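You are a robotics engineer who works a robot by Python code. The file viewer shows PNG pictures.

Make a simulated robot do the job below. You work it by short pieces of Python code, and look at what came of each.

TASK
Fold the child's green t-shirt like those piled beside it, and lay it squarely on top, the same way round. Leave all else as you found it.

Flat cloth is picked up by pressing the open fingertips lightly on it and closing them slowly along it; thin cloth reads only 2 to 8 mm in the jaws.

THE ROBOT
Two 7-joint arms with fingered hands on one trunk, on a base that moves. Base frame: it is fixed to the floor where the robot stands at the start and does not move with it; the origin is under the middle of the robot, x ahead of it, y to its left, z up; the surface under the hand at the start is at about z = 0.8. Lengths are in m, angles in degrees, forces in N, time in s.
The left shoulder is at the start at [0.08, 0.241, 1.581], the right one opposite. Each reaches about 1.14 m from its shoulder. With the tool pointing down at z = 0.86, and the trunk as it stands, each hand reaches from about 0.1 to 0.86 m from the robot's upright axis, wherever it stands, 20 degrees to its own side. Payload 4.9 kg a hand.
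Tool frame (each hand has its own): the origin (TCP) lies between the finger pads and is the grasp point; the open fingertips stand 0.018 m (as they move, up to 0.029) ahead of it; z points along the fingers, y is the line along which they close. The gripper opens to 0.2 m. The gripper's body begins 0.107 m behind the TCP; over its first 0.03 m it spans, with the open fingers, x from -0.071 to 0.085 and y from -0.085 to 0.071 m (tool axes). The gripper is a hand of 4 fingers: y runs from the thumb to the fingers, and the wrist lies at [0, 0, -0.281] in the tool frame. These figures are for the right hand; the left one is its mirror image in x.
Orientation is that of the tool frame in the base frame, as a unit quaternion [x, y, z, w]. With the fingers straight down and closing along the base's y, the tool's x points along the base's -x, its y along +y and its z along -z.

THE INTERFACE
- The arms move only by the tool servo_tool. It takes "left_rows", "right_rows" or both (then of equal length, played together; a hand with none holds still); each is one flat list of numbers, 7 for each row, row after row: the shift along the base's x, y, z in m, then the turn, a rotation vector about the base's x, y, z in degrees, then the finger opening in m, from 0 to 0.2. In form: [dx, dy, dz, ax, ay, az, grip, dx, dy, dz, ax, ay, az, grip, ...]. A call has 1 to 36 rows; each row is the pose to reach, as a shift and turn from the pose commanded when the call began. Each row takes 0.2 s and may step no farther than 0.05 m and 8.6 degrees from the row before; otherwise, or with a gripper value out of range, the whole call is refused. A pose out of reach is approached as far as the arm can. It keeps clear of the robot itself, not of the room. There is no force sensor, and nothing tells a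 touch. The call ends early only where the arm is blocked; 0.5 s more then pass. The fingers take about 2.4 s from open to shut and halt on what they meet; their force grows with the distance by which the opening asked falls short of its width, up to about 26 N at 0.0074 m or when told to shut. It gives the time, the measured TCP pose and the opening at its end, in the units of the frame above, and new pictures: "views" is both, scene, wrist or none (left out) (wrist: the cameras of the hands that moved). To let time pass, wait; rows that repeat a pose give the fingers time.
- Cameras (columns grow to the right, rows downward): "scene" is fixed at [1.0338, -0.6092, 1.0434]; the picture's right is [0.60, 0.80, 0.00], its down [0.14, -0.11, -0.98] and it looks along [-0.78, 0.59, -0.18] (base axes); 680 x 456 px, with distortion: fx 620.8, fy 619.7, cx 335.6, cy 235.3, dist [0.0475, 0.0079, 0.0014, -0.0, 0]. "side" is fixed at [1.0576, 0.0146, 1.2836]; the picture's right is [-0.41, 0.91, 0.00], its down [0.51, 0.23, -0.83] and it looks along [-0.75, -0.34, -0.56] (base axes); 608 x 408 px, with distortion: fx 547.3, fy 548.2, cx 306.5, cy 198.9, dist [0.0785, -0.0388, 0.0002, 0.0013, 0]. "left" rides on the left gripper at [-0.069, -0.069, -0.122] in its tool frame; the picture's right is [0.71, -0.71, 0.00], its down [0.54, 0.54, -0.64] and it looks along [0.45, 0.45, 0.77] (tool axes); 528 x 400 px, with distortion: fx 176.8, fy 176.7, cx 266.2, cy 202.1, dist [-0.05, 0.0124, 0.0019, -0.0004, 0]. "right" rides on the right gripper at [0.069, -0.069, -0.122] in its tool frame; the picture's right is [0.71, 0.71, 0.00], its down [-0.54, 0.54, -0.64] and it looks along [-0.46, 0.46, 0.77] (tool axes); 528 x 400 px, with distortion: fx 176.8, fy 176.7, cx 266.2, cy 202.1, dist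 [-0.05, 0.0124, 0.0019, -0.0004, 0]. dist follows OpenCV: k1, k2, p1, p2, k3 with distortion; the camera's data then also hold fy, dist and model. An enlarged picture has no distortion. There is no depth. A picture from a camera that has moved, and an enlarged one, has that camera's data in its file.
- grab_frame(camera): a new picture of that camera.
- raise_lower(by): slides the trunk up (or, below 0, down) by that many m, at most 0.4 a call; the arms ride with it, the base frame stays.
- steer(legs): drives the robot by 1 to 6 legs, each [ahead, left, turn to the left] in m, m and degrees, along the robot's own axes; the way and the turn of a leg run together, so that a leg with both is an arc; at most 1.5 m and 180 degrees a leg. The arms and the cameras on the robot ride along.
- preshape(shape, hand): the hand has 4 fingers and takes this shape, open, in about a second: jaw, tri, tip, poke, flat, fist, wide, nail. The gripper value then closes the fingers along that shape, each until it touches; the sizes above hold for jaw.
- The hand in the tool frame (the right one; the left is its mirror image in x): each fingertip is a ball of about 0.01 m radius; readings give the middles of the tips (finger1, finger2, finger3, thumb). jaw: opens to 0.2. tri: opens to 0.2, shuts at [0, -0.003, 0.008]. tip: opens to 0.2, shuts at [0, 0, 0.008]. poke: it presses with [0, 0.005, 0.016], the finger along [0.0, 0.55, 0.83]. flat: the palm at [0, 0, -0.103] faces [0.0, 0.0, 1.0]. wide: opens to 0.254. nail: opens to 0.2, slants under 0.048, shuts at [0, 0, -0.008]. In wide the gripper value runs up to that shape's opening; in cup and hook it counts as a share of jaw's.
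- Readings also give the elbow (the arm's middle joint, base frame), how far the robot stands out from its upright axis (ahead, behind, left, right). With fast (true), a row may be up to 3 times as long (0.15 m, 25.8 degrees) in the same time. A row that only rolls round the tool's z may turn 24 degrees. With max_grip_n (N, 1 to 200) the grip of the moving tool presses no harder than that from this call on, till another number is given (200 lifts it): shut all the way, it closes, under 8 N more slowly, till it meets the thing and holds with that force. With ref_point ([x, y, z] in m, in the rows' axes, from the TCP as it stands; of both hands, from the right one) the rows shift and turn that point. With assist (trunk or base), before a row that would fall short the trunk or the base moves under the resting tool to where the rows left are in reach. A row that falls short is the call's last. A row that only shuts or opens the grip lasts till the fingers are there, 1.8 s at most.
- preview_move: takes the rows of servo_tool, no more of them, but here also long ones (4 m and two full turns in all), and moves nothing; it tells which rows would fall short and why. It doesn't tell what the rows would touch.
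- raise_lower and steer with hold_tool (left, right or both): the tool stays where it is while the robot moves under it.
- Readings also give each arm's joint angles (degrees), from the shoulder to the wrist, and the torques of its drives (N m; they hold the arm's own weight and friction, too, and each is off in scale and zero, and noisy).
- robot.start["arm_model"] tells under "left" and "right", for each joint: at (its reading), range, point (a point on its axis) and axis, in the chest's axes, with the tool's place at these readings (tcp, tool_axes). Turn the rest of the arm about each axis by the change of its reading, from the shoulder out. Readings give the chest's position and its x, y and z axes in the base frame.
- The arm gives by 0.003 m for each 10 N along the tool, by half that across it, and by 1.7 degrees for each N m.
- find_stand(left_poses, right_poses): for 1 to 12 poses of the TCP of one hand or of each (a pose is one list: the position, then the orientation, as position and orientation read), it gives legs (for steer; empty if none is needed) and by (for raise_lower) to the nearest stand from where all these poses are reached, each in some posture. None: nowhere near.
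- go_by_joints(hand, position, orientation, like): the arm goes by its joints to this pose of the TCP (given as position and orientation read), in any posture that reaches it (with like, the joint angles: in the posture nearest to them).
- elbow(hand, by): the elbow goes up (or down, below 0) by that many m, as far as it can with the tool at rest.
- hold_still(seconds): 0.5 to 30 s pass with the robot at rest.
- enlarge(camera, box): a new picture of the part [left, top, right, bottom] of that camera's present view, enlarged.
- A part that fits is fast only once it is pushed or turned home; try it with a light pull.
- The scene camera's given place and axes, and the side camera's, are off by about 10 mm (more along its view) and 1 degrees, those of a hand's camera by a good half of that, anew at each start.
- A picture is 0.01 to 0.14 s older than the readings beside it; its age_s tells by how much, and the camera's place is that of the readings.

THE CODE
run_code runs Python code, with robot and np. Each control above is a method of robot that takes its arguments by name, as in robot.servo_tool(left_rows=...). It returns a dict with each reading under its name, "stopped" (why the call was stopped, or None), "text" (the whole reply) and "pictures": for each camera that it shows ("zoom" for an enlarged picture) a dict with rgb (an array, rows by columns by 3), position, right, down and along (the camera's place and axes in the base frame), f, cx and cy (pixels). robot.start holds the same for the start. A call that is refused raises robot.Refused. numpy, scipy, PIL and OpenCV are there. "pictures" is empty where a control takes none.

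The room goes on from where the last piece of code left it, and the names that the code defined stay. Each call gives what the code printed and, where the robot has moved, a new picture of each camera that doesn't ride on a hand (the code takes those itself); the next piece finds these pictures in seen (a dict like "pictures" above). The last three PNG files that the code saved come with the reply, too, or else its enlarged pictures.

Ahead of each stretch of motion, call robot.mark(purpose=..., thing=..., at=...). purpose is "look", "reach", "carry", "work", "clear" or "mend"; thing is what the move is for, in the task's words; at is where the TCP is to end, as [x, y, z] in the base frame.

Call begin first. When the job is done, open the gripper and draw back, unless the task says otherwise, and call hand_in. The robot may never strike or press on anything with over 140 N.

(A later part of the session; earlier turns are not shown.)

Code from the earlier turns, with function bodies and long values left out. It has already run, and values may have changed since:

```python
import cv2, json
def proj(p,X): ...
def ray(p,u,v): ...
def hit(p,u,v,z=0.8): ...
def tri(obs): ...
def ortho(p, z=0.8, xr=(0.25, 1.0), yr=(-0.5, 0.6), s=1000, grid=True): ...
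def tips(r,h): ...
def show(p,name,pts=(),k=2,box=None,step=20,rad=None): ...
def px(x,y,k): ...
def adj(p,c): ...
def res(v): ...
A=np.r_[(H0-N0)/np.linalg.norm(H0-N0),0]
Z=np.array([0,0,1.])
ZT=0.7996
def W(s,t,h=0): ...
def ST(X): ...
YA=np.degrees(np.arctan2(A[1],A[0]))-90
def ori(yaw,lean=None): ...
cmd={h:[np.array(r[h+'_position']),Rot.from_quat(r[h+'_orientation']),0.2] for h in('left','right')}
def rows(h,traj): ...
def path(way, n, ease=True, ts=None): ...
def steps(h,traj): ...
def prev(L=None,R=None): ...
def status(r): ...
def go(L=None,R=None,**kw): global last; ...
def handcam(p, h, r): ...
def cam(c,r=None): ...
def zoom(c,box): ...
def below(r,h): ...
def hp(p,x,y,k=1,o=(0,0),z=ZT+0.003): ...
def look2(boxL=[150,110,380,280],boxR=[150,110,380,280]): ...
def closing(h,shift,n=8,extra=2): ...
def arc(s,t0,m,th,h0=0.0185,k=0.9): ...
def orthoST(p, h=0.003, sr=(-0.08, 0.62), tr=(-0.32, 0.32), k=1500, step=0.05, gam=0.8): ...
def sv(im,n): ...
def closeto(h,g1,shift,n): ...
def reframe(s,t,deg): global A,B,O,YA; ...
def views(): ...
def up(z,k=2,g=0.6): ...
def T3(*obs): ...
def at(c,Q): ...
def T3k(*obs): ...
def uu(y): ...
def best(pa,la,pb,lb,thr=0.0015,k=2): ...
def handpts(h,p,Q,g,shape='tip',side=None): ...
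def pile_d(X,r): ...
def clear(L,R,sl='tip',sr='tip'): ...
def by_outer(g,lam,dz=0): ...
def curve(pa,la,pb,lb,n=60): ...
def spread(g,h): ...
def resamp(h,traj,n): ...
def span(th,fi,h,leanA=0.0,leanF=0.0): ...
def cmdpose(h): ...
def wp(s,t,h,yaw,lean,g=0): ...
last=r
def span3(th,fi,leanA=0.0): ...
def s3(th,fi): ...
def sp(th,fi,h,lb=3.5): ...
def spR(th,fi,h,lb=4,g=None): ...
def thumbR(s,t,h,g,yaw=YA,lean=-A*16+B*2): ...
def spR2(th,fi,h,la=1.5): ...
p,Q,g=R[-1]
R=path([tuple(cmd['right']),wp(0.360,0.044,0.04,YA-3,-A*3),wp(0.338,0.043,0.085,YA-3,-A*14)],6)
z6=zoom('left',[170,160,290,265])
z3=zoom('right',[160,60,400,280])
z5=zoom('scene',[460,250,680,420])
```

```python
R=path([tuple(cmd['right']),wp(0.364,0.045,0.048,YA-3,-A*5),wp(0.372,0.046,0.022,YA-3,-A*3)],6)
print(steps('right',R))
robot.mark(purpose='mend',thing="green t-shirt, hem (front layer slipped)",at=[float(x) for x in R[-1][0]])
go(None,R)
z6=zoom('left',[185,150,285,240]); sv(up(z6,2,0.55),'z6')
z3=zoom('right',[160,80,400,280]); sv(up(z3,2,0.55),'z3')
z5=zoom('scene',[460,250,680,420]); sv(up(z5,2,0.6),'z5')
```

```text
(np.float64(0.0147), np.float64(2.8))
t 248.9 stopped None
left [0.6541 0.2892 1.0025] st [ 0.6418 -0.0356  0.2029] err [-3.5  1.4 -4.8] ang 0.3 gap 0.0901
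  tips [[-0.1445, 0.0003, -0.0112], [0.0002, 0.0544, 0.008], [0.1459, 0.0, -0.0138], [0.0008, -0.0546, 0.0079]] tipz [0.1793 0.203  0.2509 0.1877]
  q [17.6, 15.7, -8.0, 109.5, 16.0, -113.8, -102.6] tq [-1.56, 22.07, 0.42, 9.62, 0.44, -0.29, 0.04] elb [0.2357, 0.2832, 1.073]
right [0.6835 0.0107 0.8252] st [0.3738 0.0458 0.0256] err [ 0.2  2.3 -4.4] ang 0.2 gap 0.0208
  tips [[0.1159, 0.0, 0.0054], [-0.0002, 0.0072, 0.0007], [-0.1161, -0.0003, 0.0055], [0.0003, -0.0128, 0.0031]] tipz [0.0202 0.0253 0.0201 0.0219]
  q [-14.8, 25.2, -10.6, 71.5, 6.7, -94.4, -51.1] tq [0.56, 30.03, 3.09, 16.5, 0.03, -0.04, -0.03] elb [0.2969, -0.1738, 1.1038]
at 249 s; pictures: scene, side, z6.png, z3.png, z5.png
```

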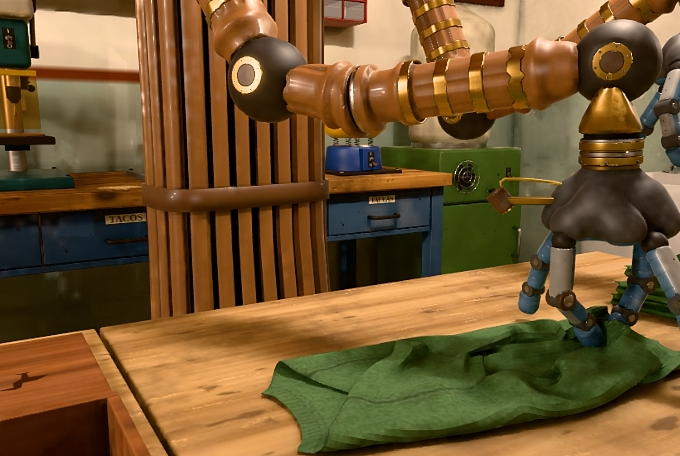

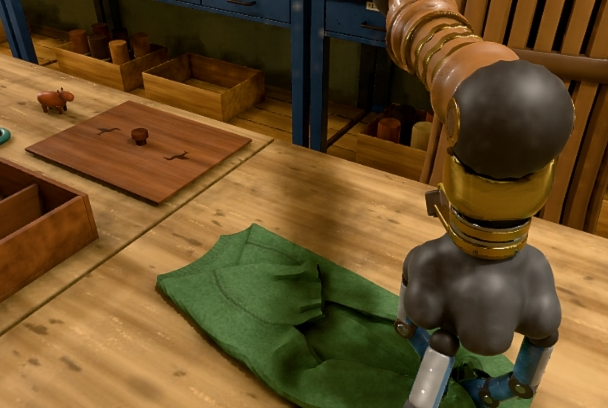

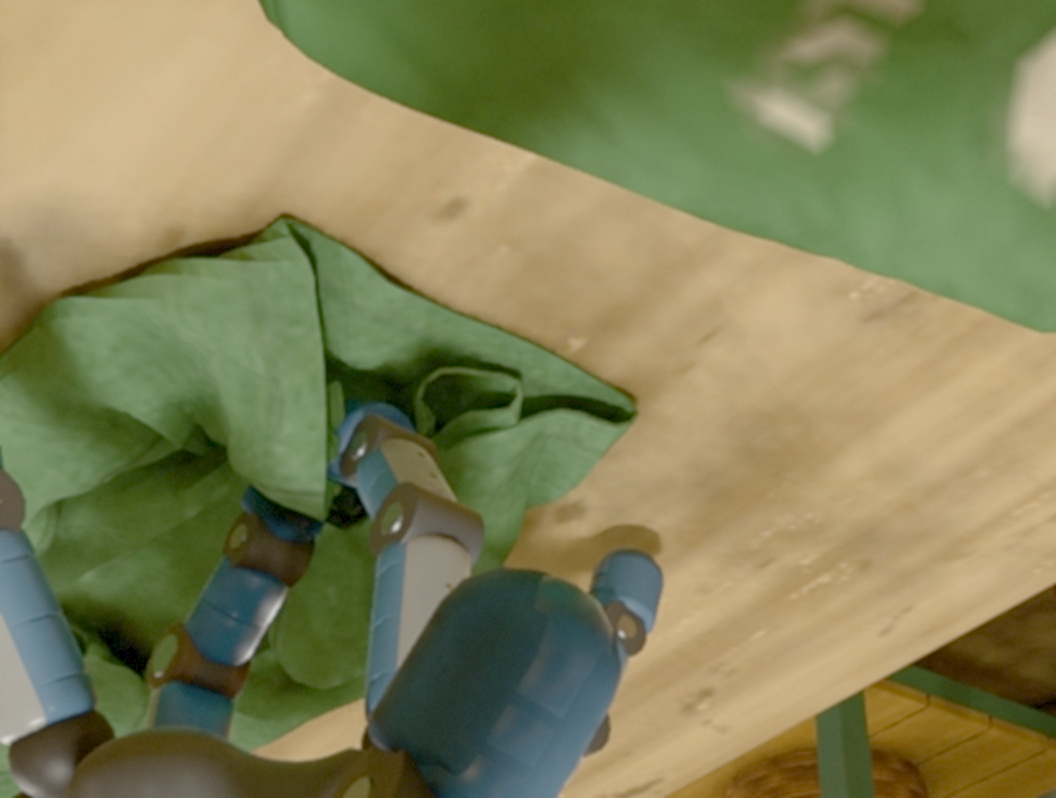

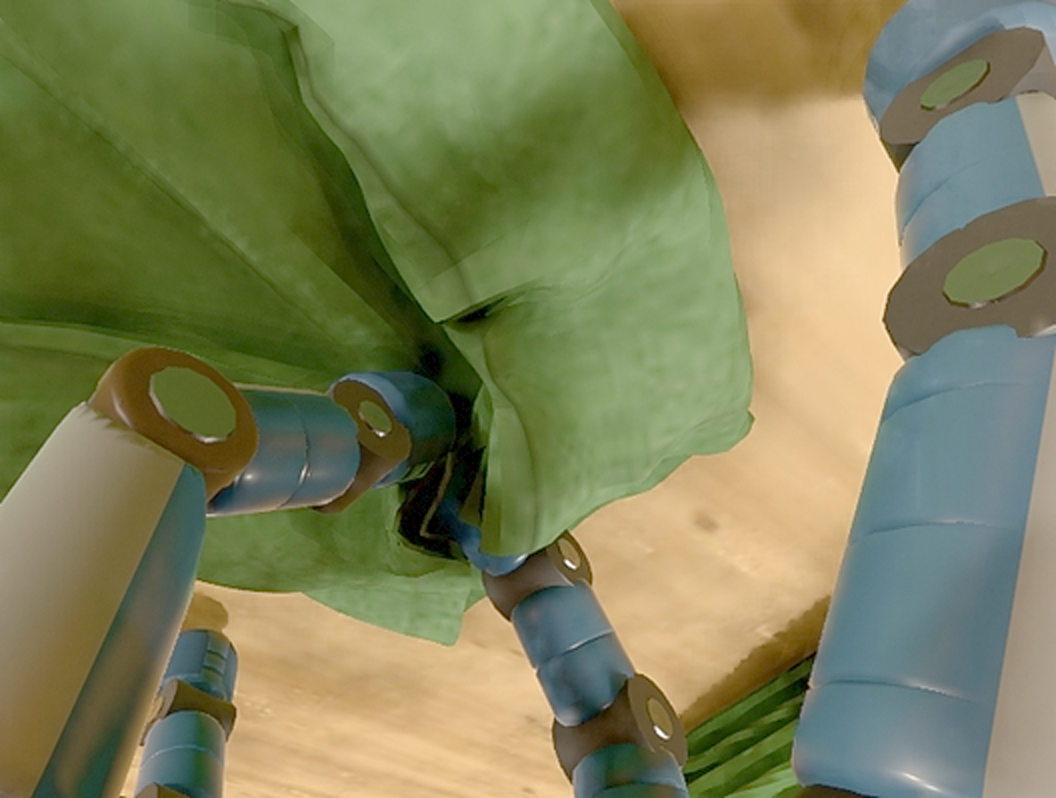

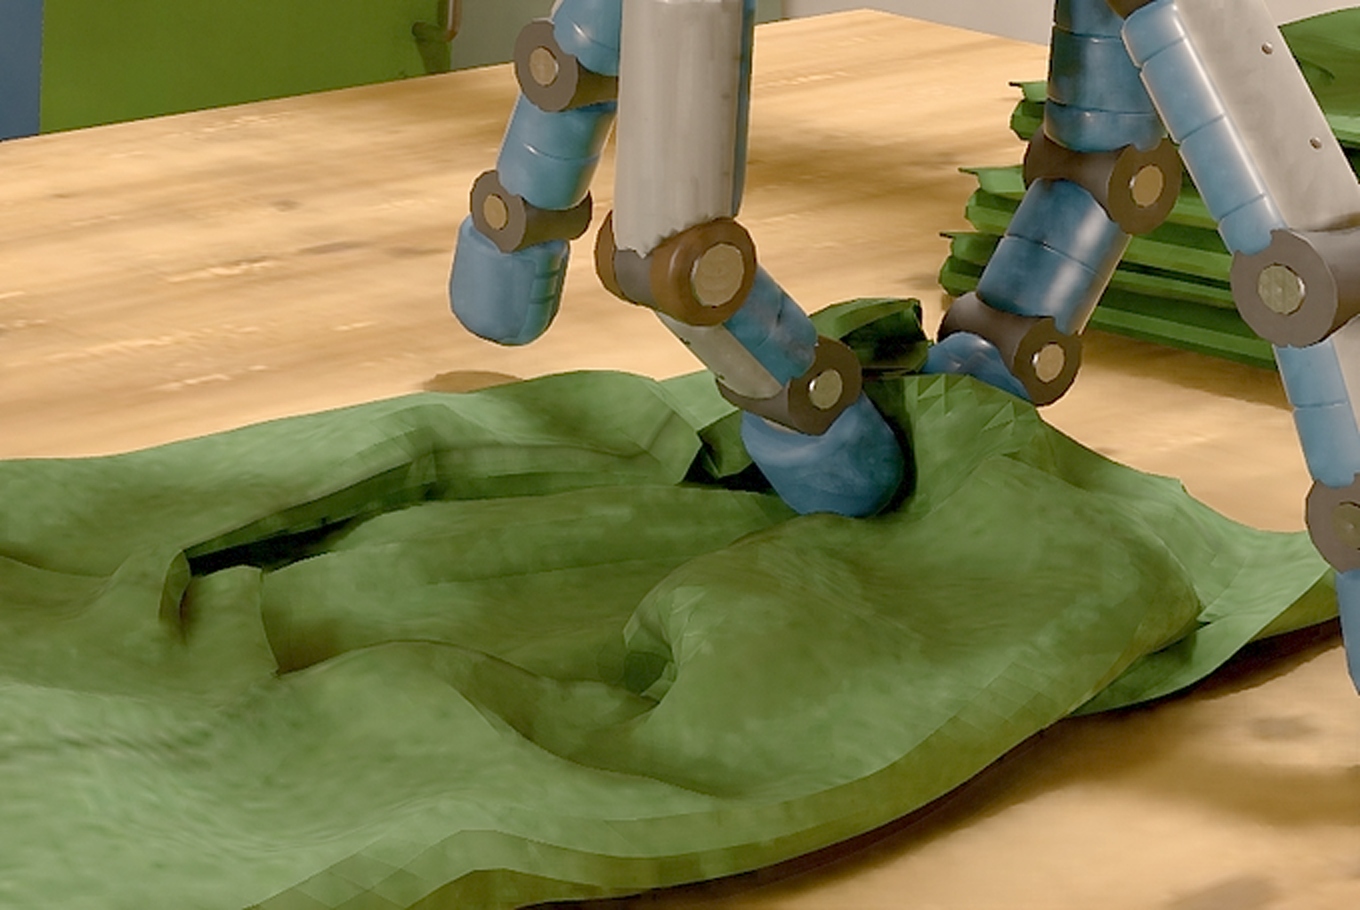

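```python
E=[ST(hit(z6,*px(x,y,2),ZT+0.002)).round(4) for x,y in[(290,218),(400,283),(450,308),(520,338),(635,402)]]; print(E)
se=np.interp(0.05,[e[1] for e in E],[e[0] for e in E]); print(se)
R=path([tuple(cmd['right']),spR2((0.356,0.045),(0.398,0.047),0.0215,0),spR2((0.351,0.045),(se-0.008,0.049),0.0215,1),spR2((0.349,0.045),(se-0.006,0.049),0.013,2)],7,ease=False,ts=[0,2,5,7])
print(steps('right',R),[round(x[2],3) for x in R])
go(None,R)
print([ST(x).round(4) for x in tips(last,'right')])
z6=zoom('left',[185,150,285,240]); sv(up(z6,2,0.55),'z6')
z3=zoom('right',[160,80,400,280]); sv(up(z3,2,0.55),'z3')
```

```text
[array([ 0.4368, -0.0036,  0.002 ]), array([0.4335, 0.0317, 0.002 ]), array([0.4334, 0.048 , 0.002 ]), array([0.4352, 0.0709, 0.002 ]), array([0.4327, 0.1165, 0.002 ])]
0.43355720524017466
(np.float64(0.0057), np.float64(1.5)) [0.011, 0.022, 0.035, 0.047, 0.055, 0.057, 0.059]
t 250.7 stopped None
left [0.6539 0.2893 1.0024] st [ 0.6419 -0.0358  0.2028] err [-3.7  1.5 -4.9] ang 0.3 gap 0.0901
  tips [[-0.1445, 0.0003, -0.0112], [0.0002, 0.0544, 0.008], [0.1459, 0.0, -0.0138], [0.0008, -0.0546, 0.0079]] tipz [0.1792 0.2029 0.2508 0.1876]
  q [17.6, 15.7, -8.0, 109.5, 16.0, -113.8, -102.6] tq [-1.6, 22.73, 0.37, 9.38, 0.41, -0.24, 0.05] elb [0.2357, 0.2832, 1.073]
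right [0.6879 0.0253 0.8199] st [0.389  0.0474 0.0203] err [ 0.4  0.4 -0.7] ang 0.1 gap 0.0609
  tips [[0.1459, -0.0005, -0.0128], [0.0, 0.0364, 0.0065], [-0.1392, 0.0, -0.007], [0.0001, -0.0385, 0.0067]] tipz [0.0331 0.0125 0.0273 0.015 ]
  q [-17.2, 29.0, -12.2, 64.8, 4.3, -94.4, -48.1] tq [-0.25, 27.96, 3.38, 14.25, -0.12, -0.17, -0.11] elb [0.3188, -0.159, 1.1189]
[array([ 0.3964, -0.0984,  0.0331]), array([0.4251, 0.0492, 0.0125]), array([0.3822, 0.1864, 0.0273]), array([0.3504, 0.0453, 0.015 ])]
at 252 s; pictures: scene, side, z6.png, z3.png
```

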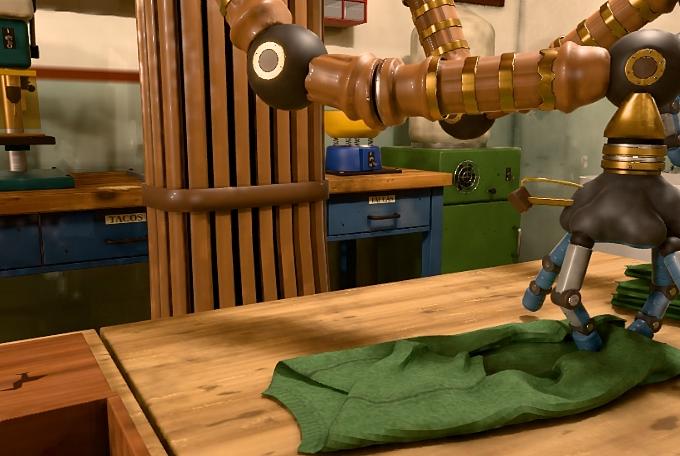

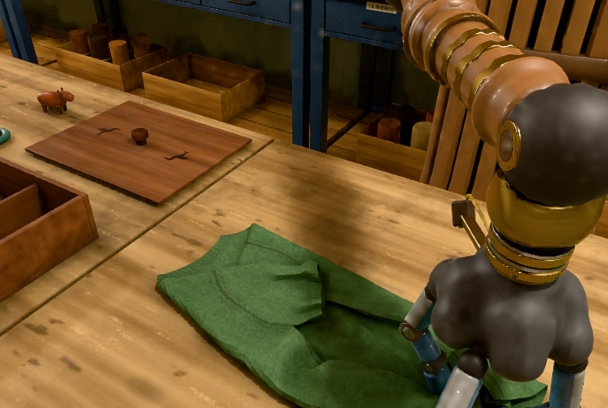

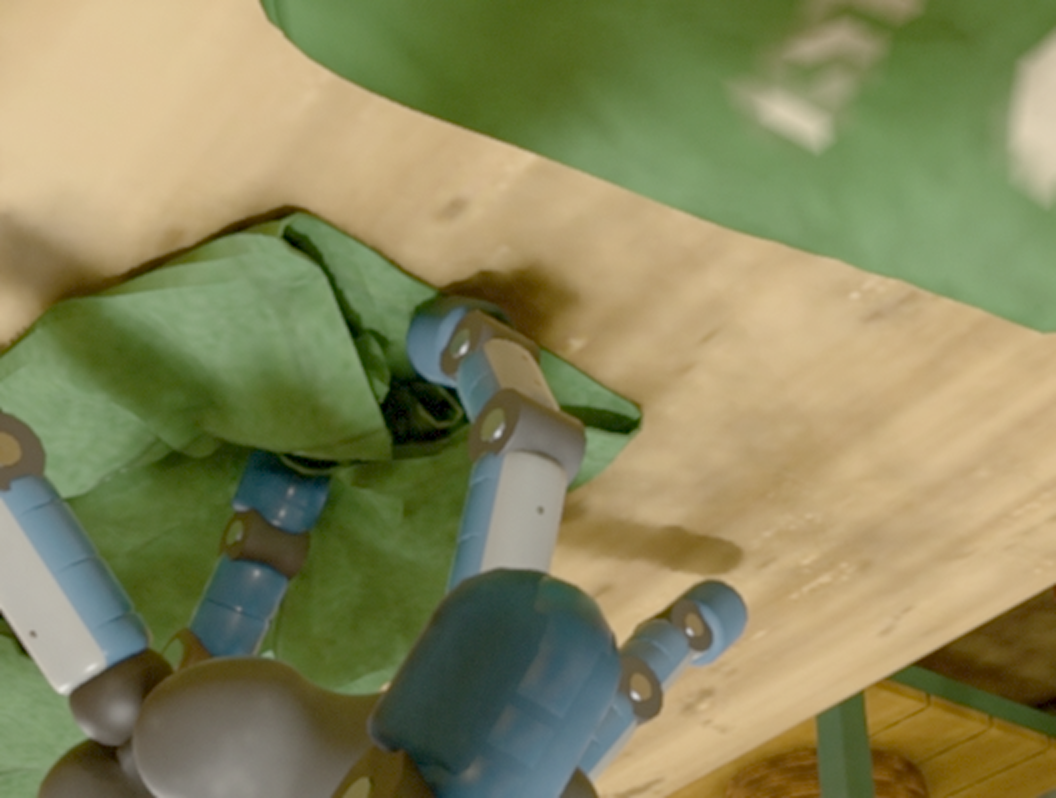

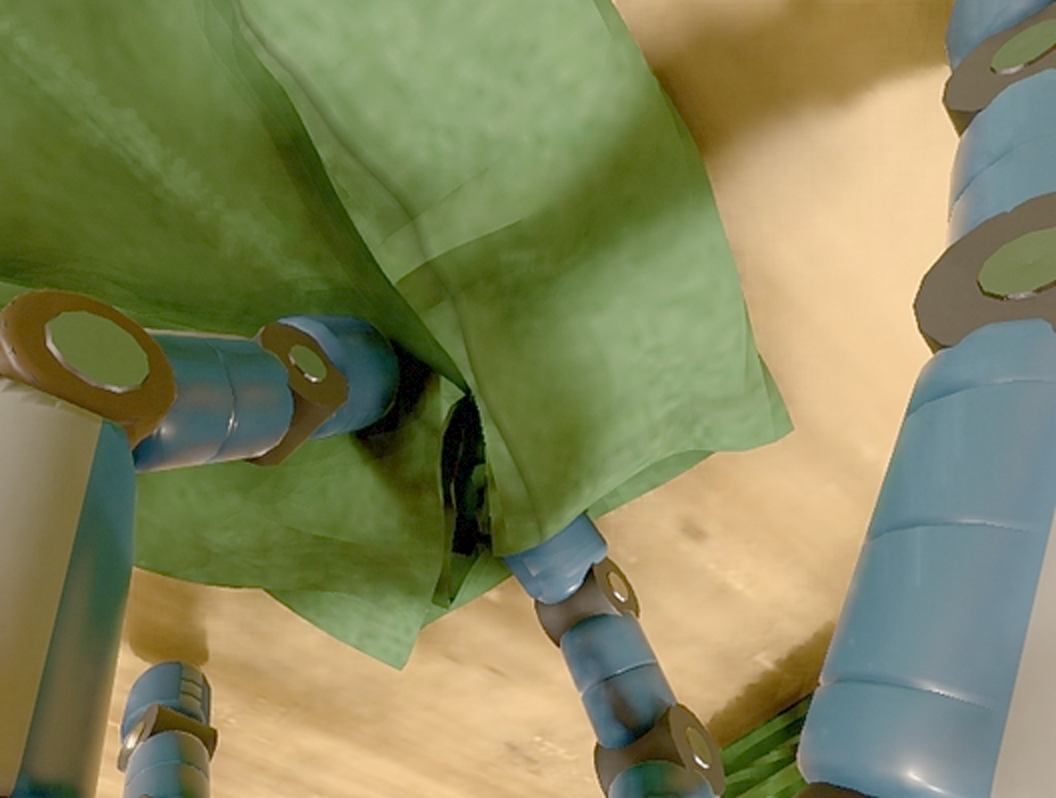

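```python
p,Q,g=cmd['right']
R=[(p-0.0015*Z,Q,g)]
n=9
for i in range(1,n+1): R.append((p-0.0015*Z-0.001*Z*i/n-0.027*uu(3)*i/n,Q,g+(0.008-g)*i/n))
R.append((R[-1][0],Q,0.0))
go(None,R)
print([ST(x).round(4) for x in tips(last,'right')])
z6=zoom('left',[185,150,285,240]); sv(up(z6,2,0.55),'z6')
z3=zoom('right',[160,80,400,280]); sv(up(z3,2,0.55),'z3')
z5=zoom('scene',[520,280,680,400]); sv(up(z5,2,0.6),'z5')
```

```text
t 254.5 stopped None
left [0.654  0.2894 1.0024] st [ 0.642  -0.0358  0.2028] err [-3.6  1.6 -4.9] ang 0.3 gap 0.0901
  tips [[-0.1445, 0.0003, -0.0112], [0.0002, 0.0544, 0.008], [0.1459, 0.0, -0.0138], [0.0008, -0.0546, 0.0079]] tipz [0.1792 0.2029 0.2508 0.1876]
  q [17.6, 15.8, -8.0, 109.4, 16.0, -113.7, -102.6] tq [-1.36, 22.72, 0.34, 9.27, 0.41, -0.32, 0.04] elb [0.2357, 0.2832, 1.073]
right [0.6822 0.0014 0.8177] st [0.3645 0.0463 0.0181] err [ 1.2  2.7 -0.4] ang 0.3 gap 0.0133
  tips [[0.1141, -0.0003, 0.0051], [0.0003, 0.0084, 0.0031], [-0.1161, -0.0008, 0.0055], [-0.0007, -0.0127, 0.0059]] tipz [0.0125 0.0147 0.0132 0.0127]
  q [-15.1, 26.6, -12.1, 68.6, 3.6, -95.7, -49.9] tq [1.12, 24.87, 2.73, 12.58, -0.48, -0.45, -0.13] elb [0.3079, -0.1701, 1.109]
[array([ 0.37  , -0.0677,  0.0125]), array([0.3727, 0.0464, 0.0147]), array([0.3573, 0.1622, 0.0132]), array([0.3515, 0.0463, 0.0127])]
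at 255 s; pictures: scene, side, z6.png, z3.png, z5.png
```

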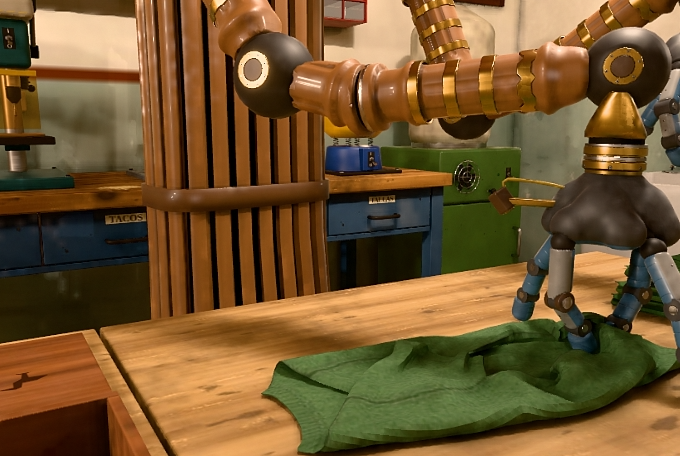

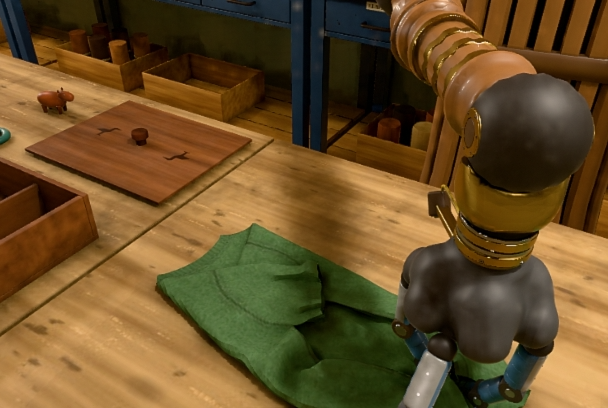

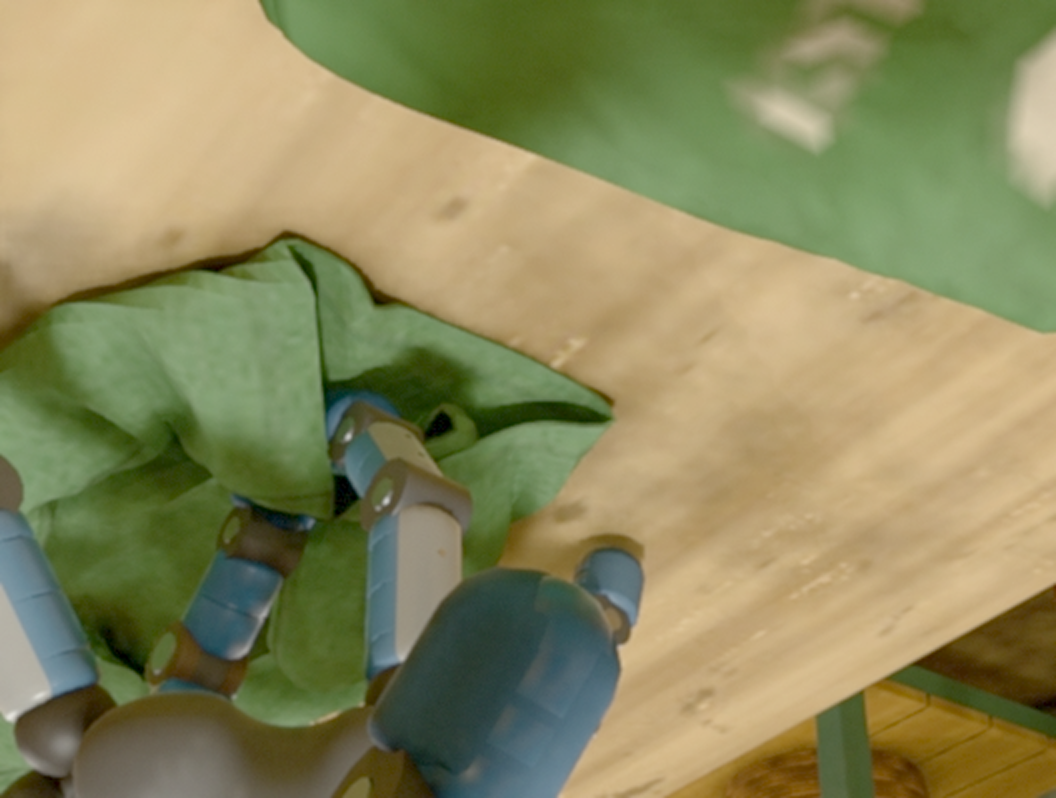

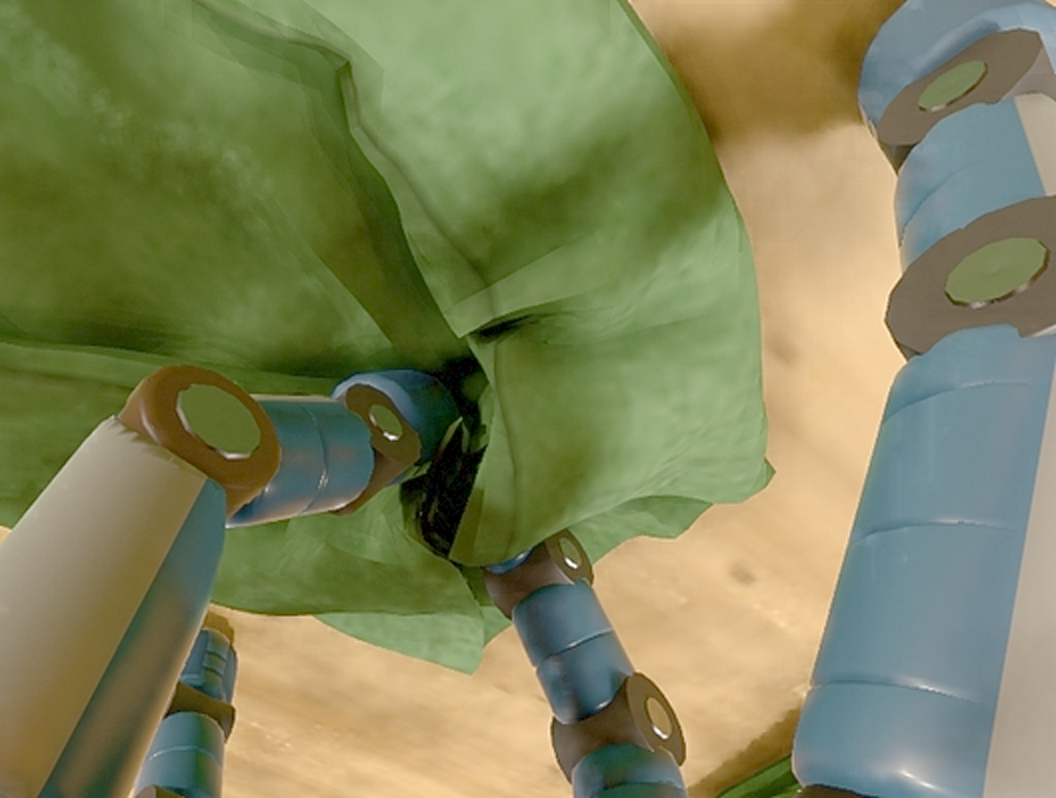

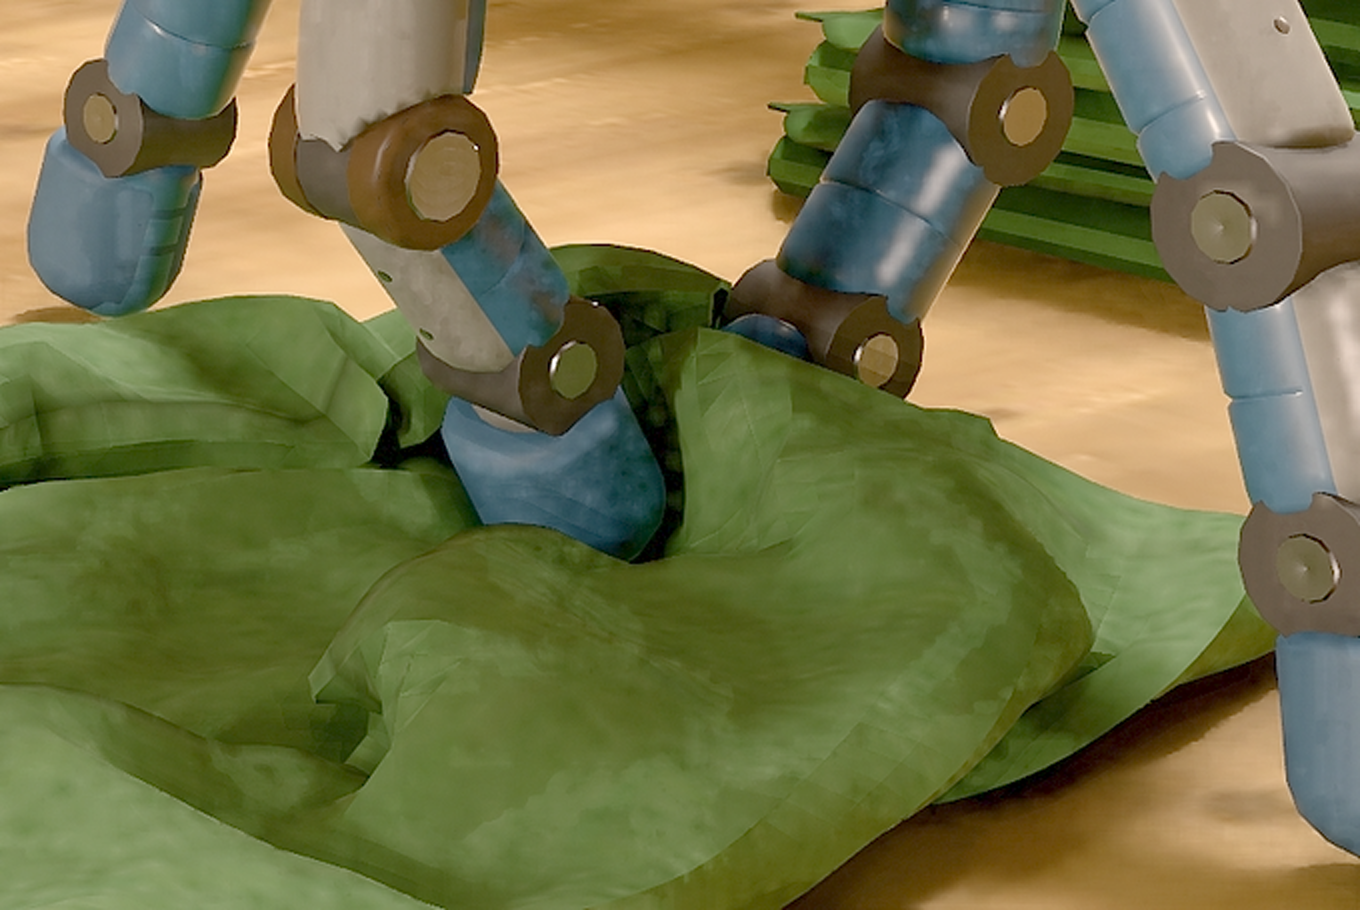

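```python
ws=[wp(0.358,0.046,0.045,YA-3,-A*4),wp(0.325,0.044,0.098,YA-3,-A*20),wp(0.265,0.040,0.135,YA-3,-A*36),wp(0.20,0.035,0.138,YA-3,-A*48),wp(0.14,0.029,0.108,YA-3,-A*54),wp(0.10,0.024,0.070,YA-3,-A*55)]
R=path([tuple(cmd['right'])]+ws,22)
print(steps('right',R)); clear(None,R); prev(None,R)
for i in (13,21):
    X,rr=handpts('right',*R[i]); X=np.array([ST(x) for x in X]); k=np.argsort(X[:,2]-rr)[:3]; print(i,X[k].round(3), 'min s',(X[:,0]-rr).min().round(3))
```

```text
(np.float64(0.0229), np.float64(4.1))
hands [160, 161, 166, 174, 185, 197, 205, 216, 230, 247, 268, 289, 312, 336, 357, 378, 398, 415, 430, 442, 453, 462]
pile [109, 116, 121, 121, 121, 121, 121, 121, 121, 121, 121, 121, 121, 121, 121, 121, 121, 121, 121, 121, 121, 121]
lowL [171, 171, 171, 171, 171, 171, 171, 171, 171, 171, 171, 171, 171, 171, 171, 171, 171, 171, 171, 171, 171, 171]
lowR [8, 21, 33, 44, 55, 65, 75, 85, 96, 107, 114, 116, 115, 113, 111, 102, 90, 78, 68, 58, 48, 40]
every row is in reach
right fingertips at the last pose, as now bent (base frame): [[0.498, -0.23, 0.872], [0.611, -0.253, 0.875], [0.723, -0.281, 0.862], [0.608, -0.262, 0.857]]
13 [[0.174 0.034 0.127]
 [0.174 0.034 0.127]
 [0.182 0.035 0.128]] min s -0.045
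21 [[0.064 0.022 0.054]
 [0.064 0.022 0.054]
 [0.053 0.022 0.055]] min s -0.187
at 255 s; pictures: scene, side
```

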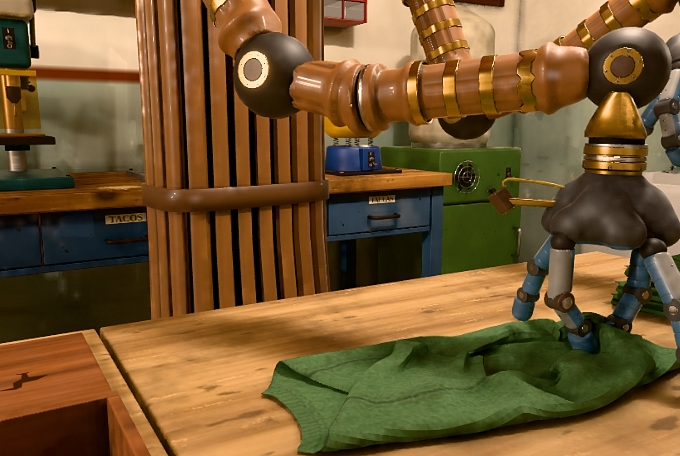

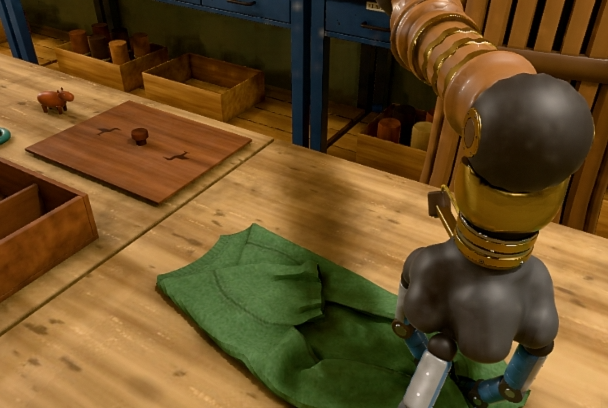

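```python
robot.mark(purpose='work',thing="green t-shirt (fold hem up to the collar)",at=[float(x) for x in R[-1][0]])
print(steps('right',R))
go(None,R[:13])
sv(up(zoom('scene',[250,130,620,380]),1,0.7),'a')
sv(up(zoom('side',[60,60,480,340]),1,0.7),'b')
sv(up(cam('left'),2,0.7),'c')
```

```text
(np.float64(0.0229), np.float64(4.1))
t 258.1 stopped None
left [0.6544 0.2886 1.0026] st [ 0.6413 -0.0352  0.203 ] err [-3.2  0.8 -4.7] ang 0.3 gap 0.0901
  tips [[-0.1445, 0.0003, -0.0112], [0.0002, 0.0544, 0.008], [0.1459, 0.0, -0.0138], [0.0008, -0.0546, 0.0079]] tipz [0.1794 0.203  0.251  0.1879]
  q [17.6, 15.8, -8.0, 109.4, 16.0, -113.8, -102.6] tq [-1.17, 21.87, 0.35, 9.72, 0.42, -0.35, 0.04] elb [0.2357, 0.2832, 1.073]
right [ 0.6467 -0.1314  0.9365] st [0.2274 0.0365 0.1369] err [-1.7 -1.8 -5.9] ang 0.4 gap 0.0128
  tips [[0.1141, -0.0003, 0.0051], [0.0003, 0.0084, 0.0031], [-0.1161, -0.0008, 0.0055], [-0.0007, -0.0127, 0.0059]] tipz [0.1369 0.1401 0.1282 0.1241]
  q [3.1, 11.1, 5.6, 97.2, 41.4, -101.9, -73.3] tq [-0.9, 23.42, 1.6, 16.69, 1.4, 0.13, 0.0] elb [0.2097, -0.2493, 1.06]
at 258 s; pictures: scene, side, a.png, b.png, c.png
```

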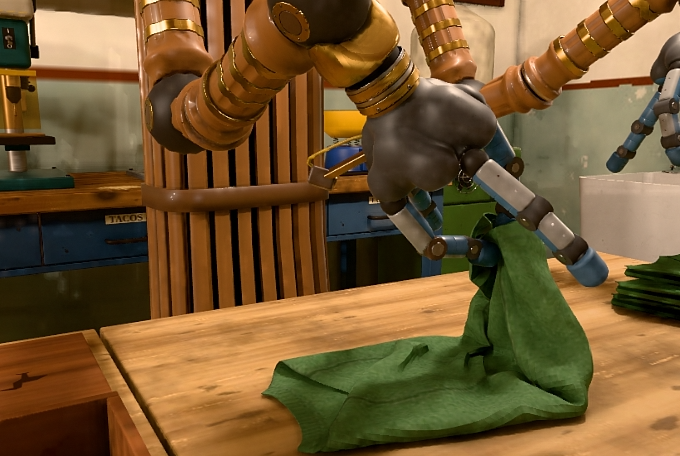

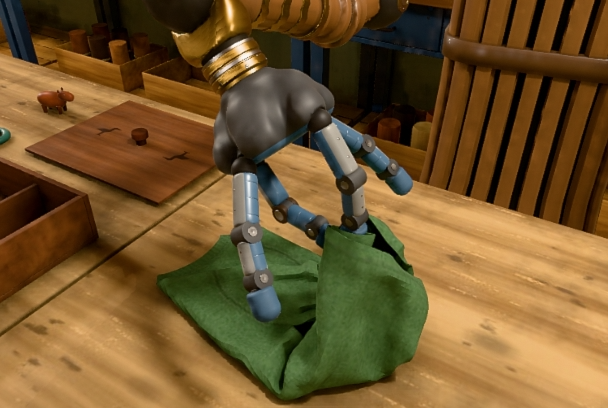

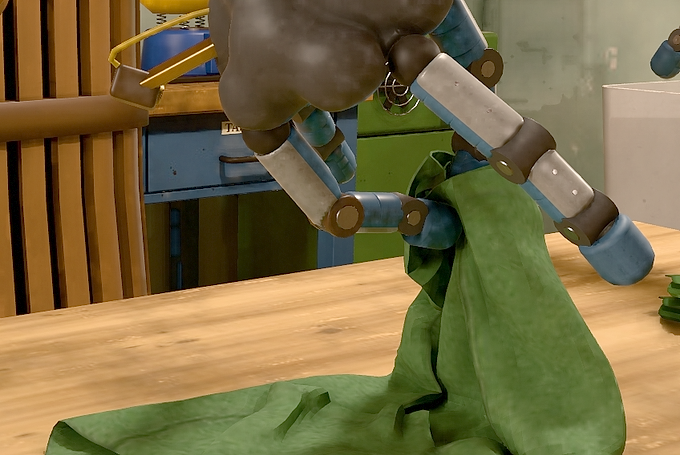

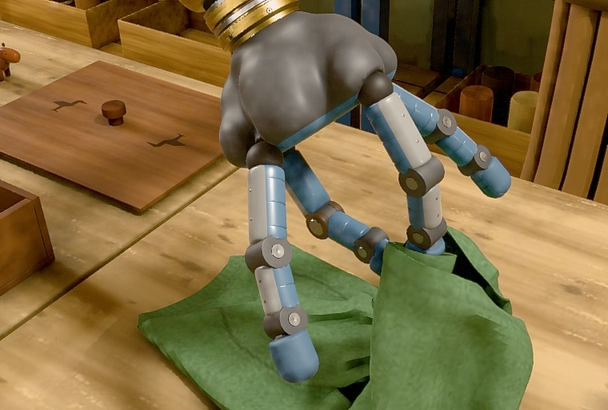

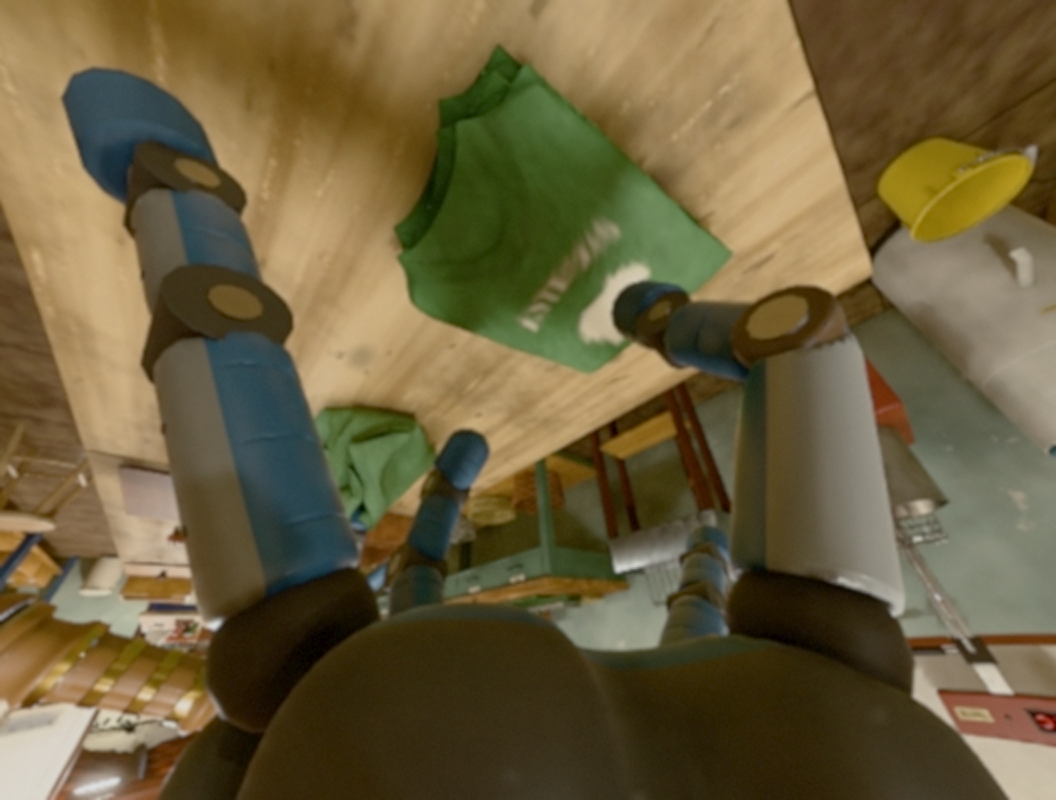

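```python
ps=cam('side'); pc=cam('scene')
a=orthoST(ps,0.006,(-0.06,0.42),(-0.14,0.22),1600); b=orthoST(pc,0.006,(-0.06,0.42),(-0.14,0.22),1600)
sv(np.hstack([a,b]),'a')
sv(up(cam('right'),2,0.7),'b')
sv(up(zoom('left',[140,185,240,275]),1,0.7),'c')
```

```text
at 258 s; pictures: a.png, b.png, c.png
```

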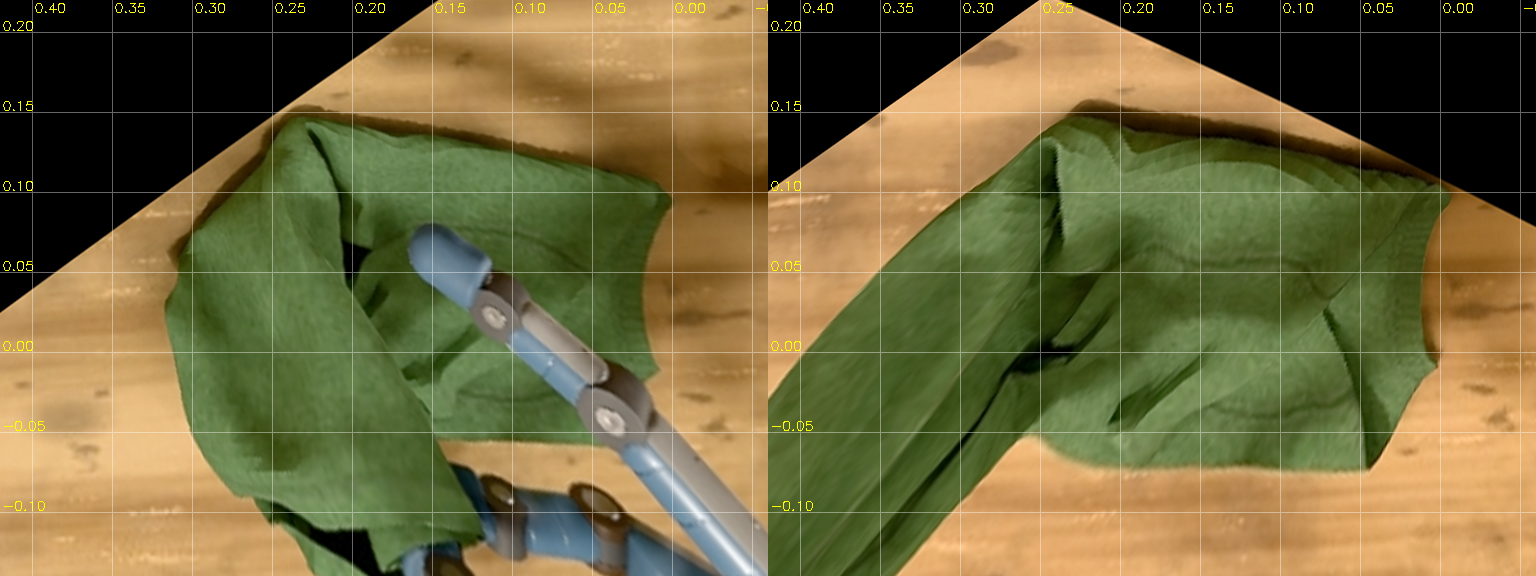

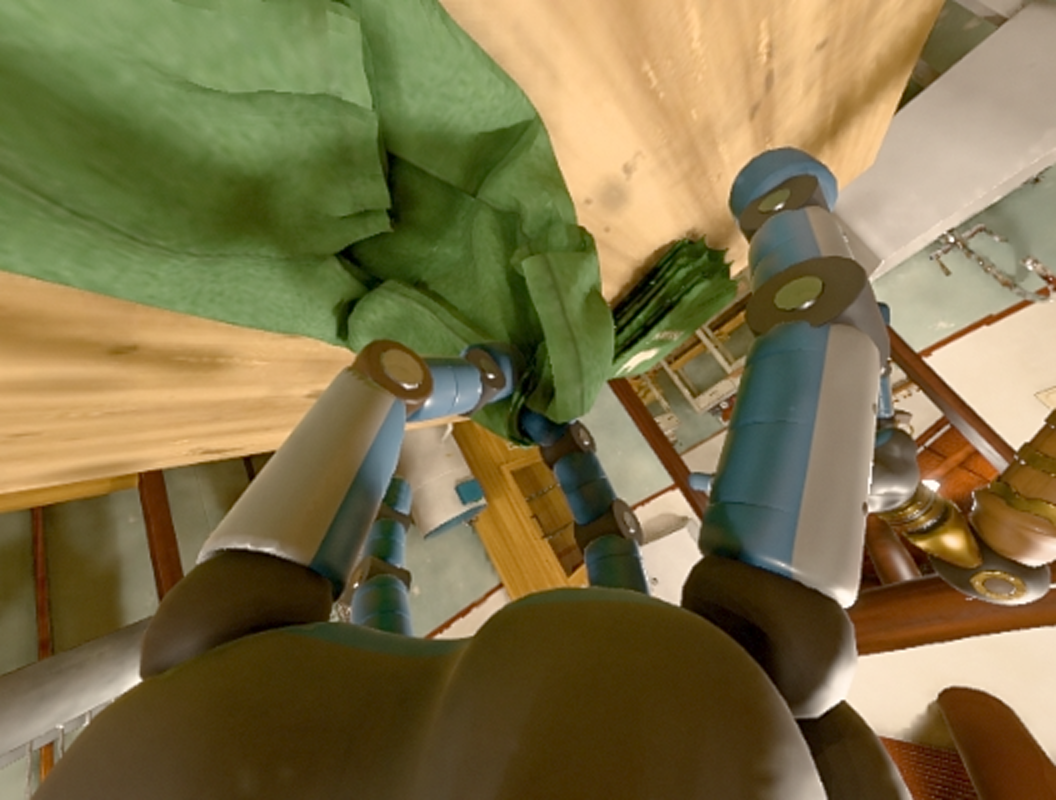

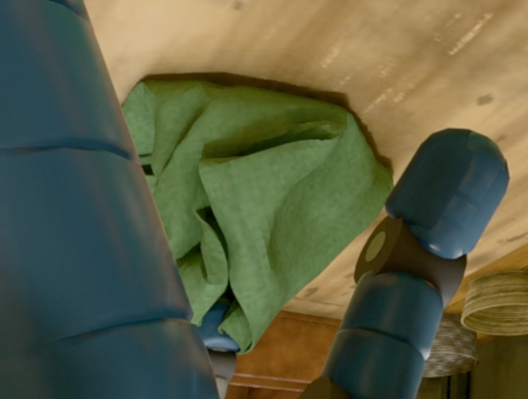

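```python
go(None,R[13:])
ps=cam('side'); pc=cam('scene')
a=orthoST(ps,0.01,(-0.06,0.42),(-0.14,0.22),1600); b=orthoST(pc,0.01,(-0.06,0.42),(-0.14,0.22),1600)
sv(np.hstack([a,b]),'a')
z1=zoom('scene',[230,250,600,456]); z2=zoom('side',[120,150,460,400])
sv(np.hstack([cv2.resize(up(z1,1,0.7),(800,445)),cv2.resize(up(z2,1,0.7),(605,445))]),'b')
sv(np.hstack([up(cam('right'),1.5,0.7),up(zoom('left',[140,185,240,275]),1.5,0.7)[:600]]) if True else 0,'c')
```

```text
t 260.7 stopped None
left [0.6554 0.2879 1.0026] st [ 0.6408 -0.0341  0.203 ] err [-2.2  0.1 -4.7] ang 0.3 gap 0.0901
  tips [[-0.1445, 0.0003, -0.0112], [0.0002, 0.0544, 0.008], [0.1459, 0.0, -0.0138], [0.0008, -0.0546, 0.0079]] tipz [0.1794 0.203  0.251  0.1879]
  q [17.6, 15.8, -8.0, 109.4, 16.0, -113.8, -102.6] tq [-1.06, 22.26, 0.21, 9.36, 0.39, -0.29, 0.04] elb [0.2357, 0.2832, 1.073]
right [ 0.6094 -0.2597  0.8694] st [0.0943 0.024  0.0698] err [ 0.2  0.9 -4.8] ang 0.6 gap 0.0128
  tips [[0.1141, -0.0003, 0.0051], [0.0003, 0.0084, 0.0031], [-0.1161, -0.0008, 0.0055], [0.0, -0.011, 0.0058]] tipz [0.0714 0.0748 0.0611 0.0575]
  q [15.5, 11.3, 13.9, 81.0, 50.9, -105.9, -96.3] tq [-0.02, 22.26, 0.72, 15.92, 1.77, -0.3, 0.01] elb [0.2025, -0.2831, 1.0598]
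Traceback (most recent call last):
  File "code146", line 7, in <module>
    sv(np.hstack([up(cam('right'),1.5,0.7),up(zoom('left',[140,185,240,275]),1.5,0.7)[:600]]) if True else 0,'c')
       ~~~~~~~~~^^^^^^^^^^^^^^^^^^^^^^^^^^^^^^^^^^^^^^^^^^^^^^^^^^^^^^^^^^^^^^^^^^^^^^^^^^^^^
ValueError: all the input array dimensions except for the concatenation axis must match exactly, but along dimension 0, the array at index 0 has size 600 and the array at index 1 has size 598
at 261 s; pictures: scene, side, a.png, b.png
```

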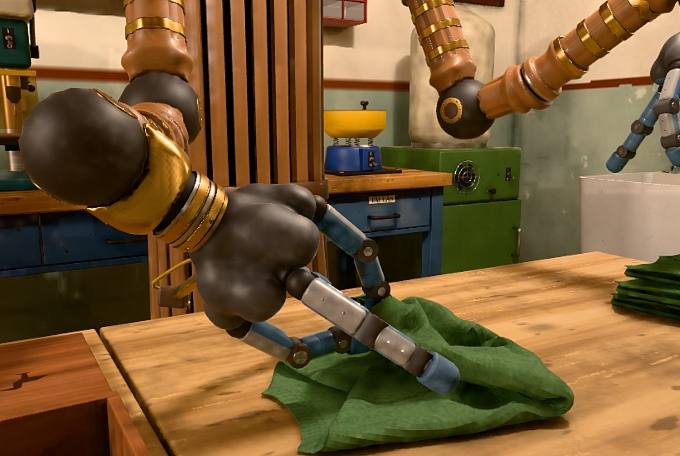

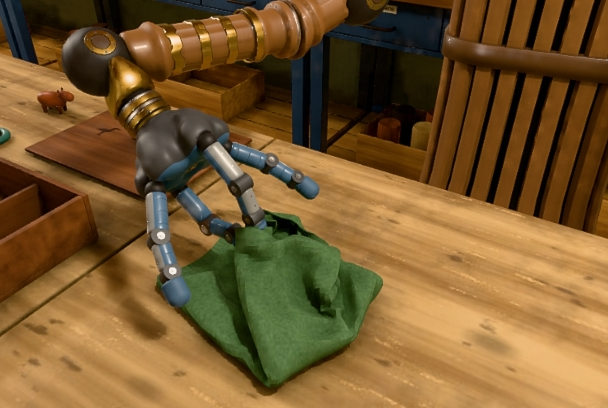

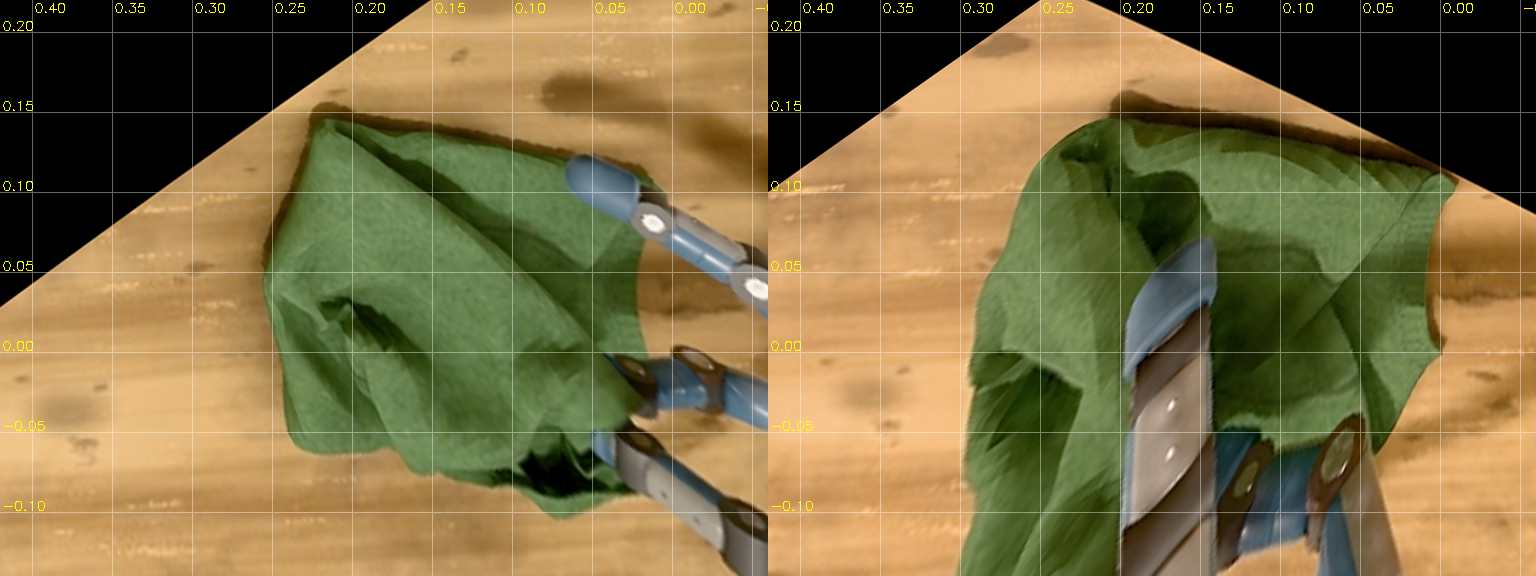

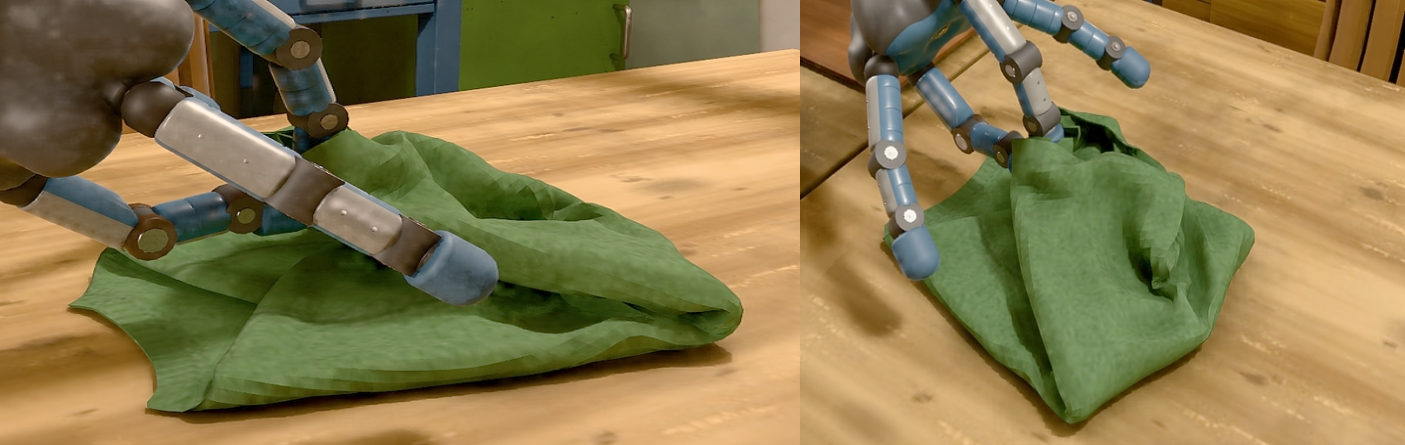

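```python
pr=cam('right'); sv(up(pr,2,0.7),'a')
zl=zoom('left',[140,185,240,260]); sv(up(zl,2,0.7),'b')
sv(up(zoom('side',[190,190,390,330]),2,0.7),'c')
```

```text
at 261 s; pictures: a.png, b.png, c.png
```

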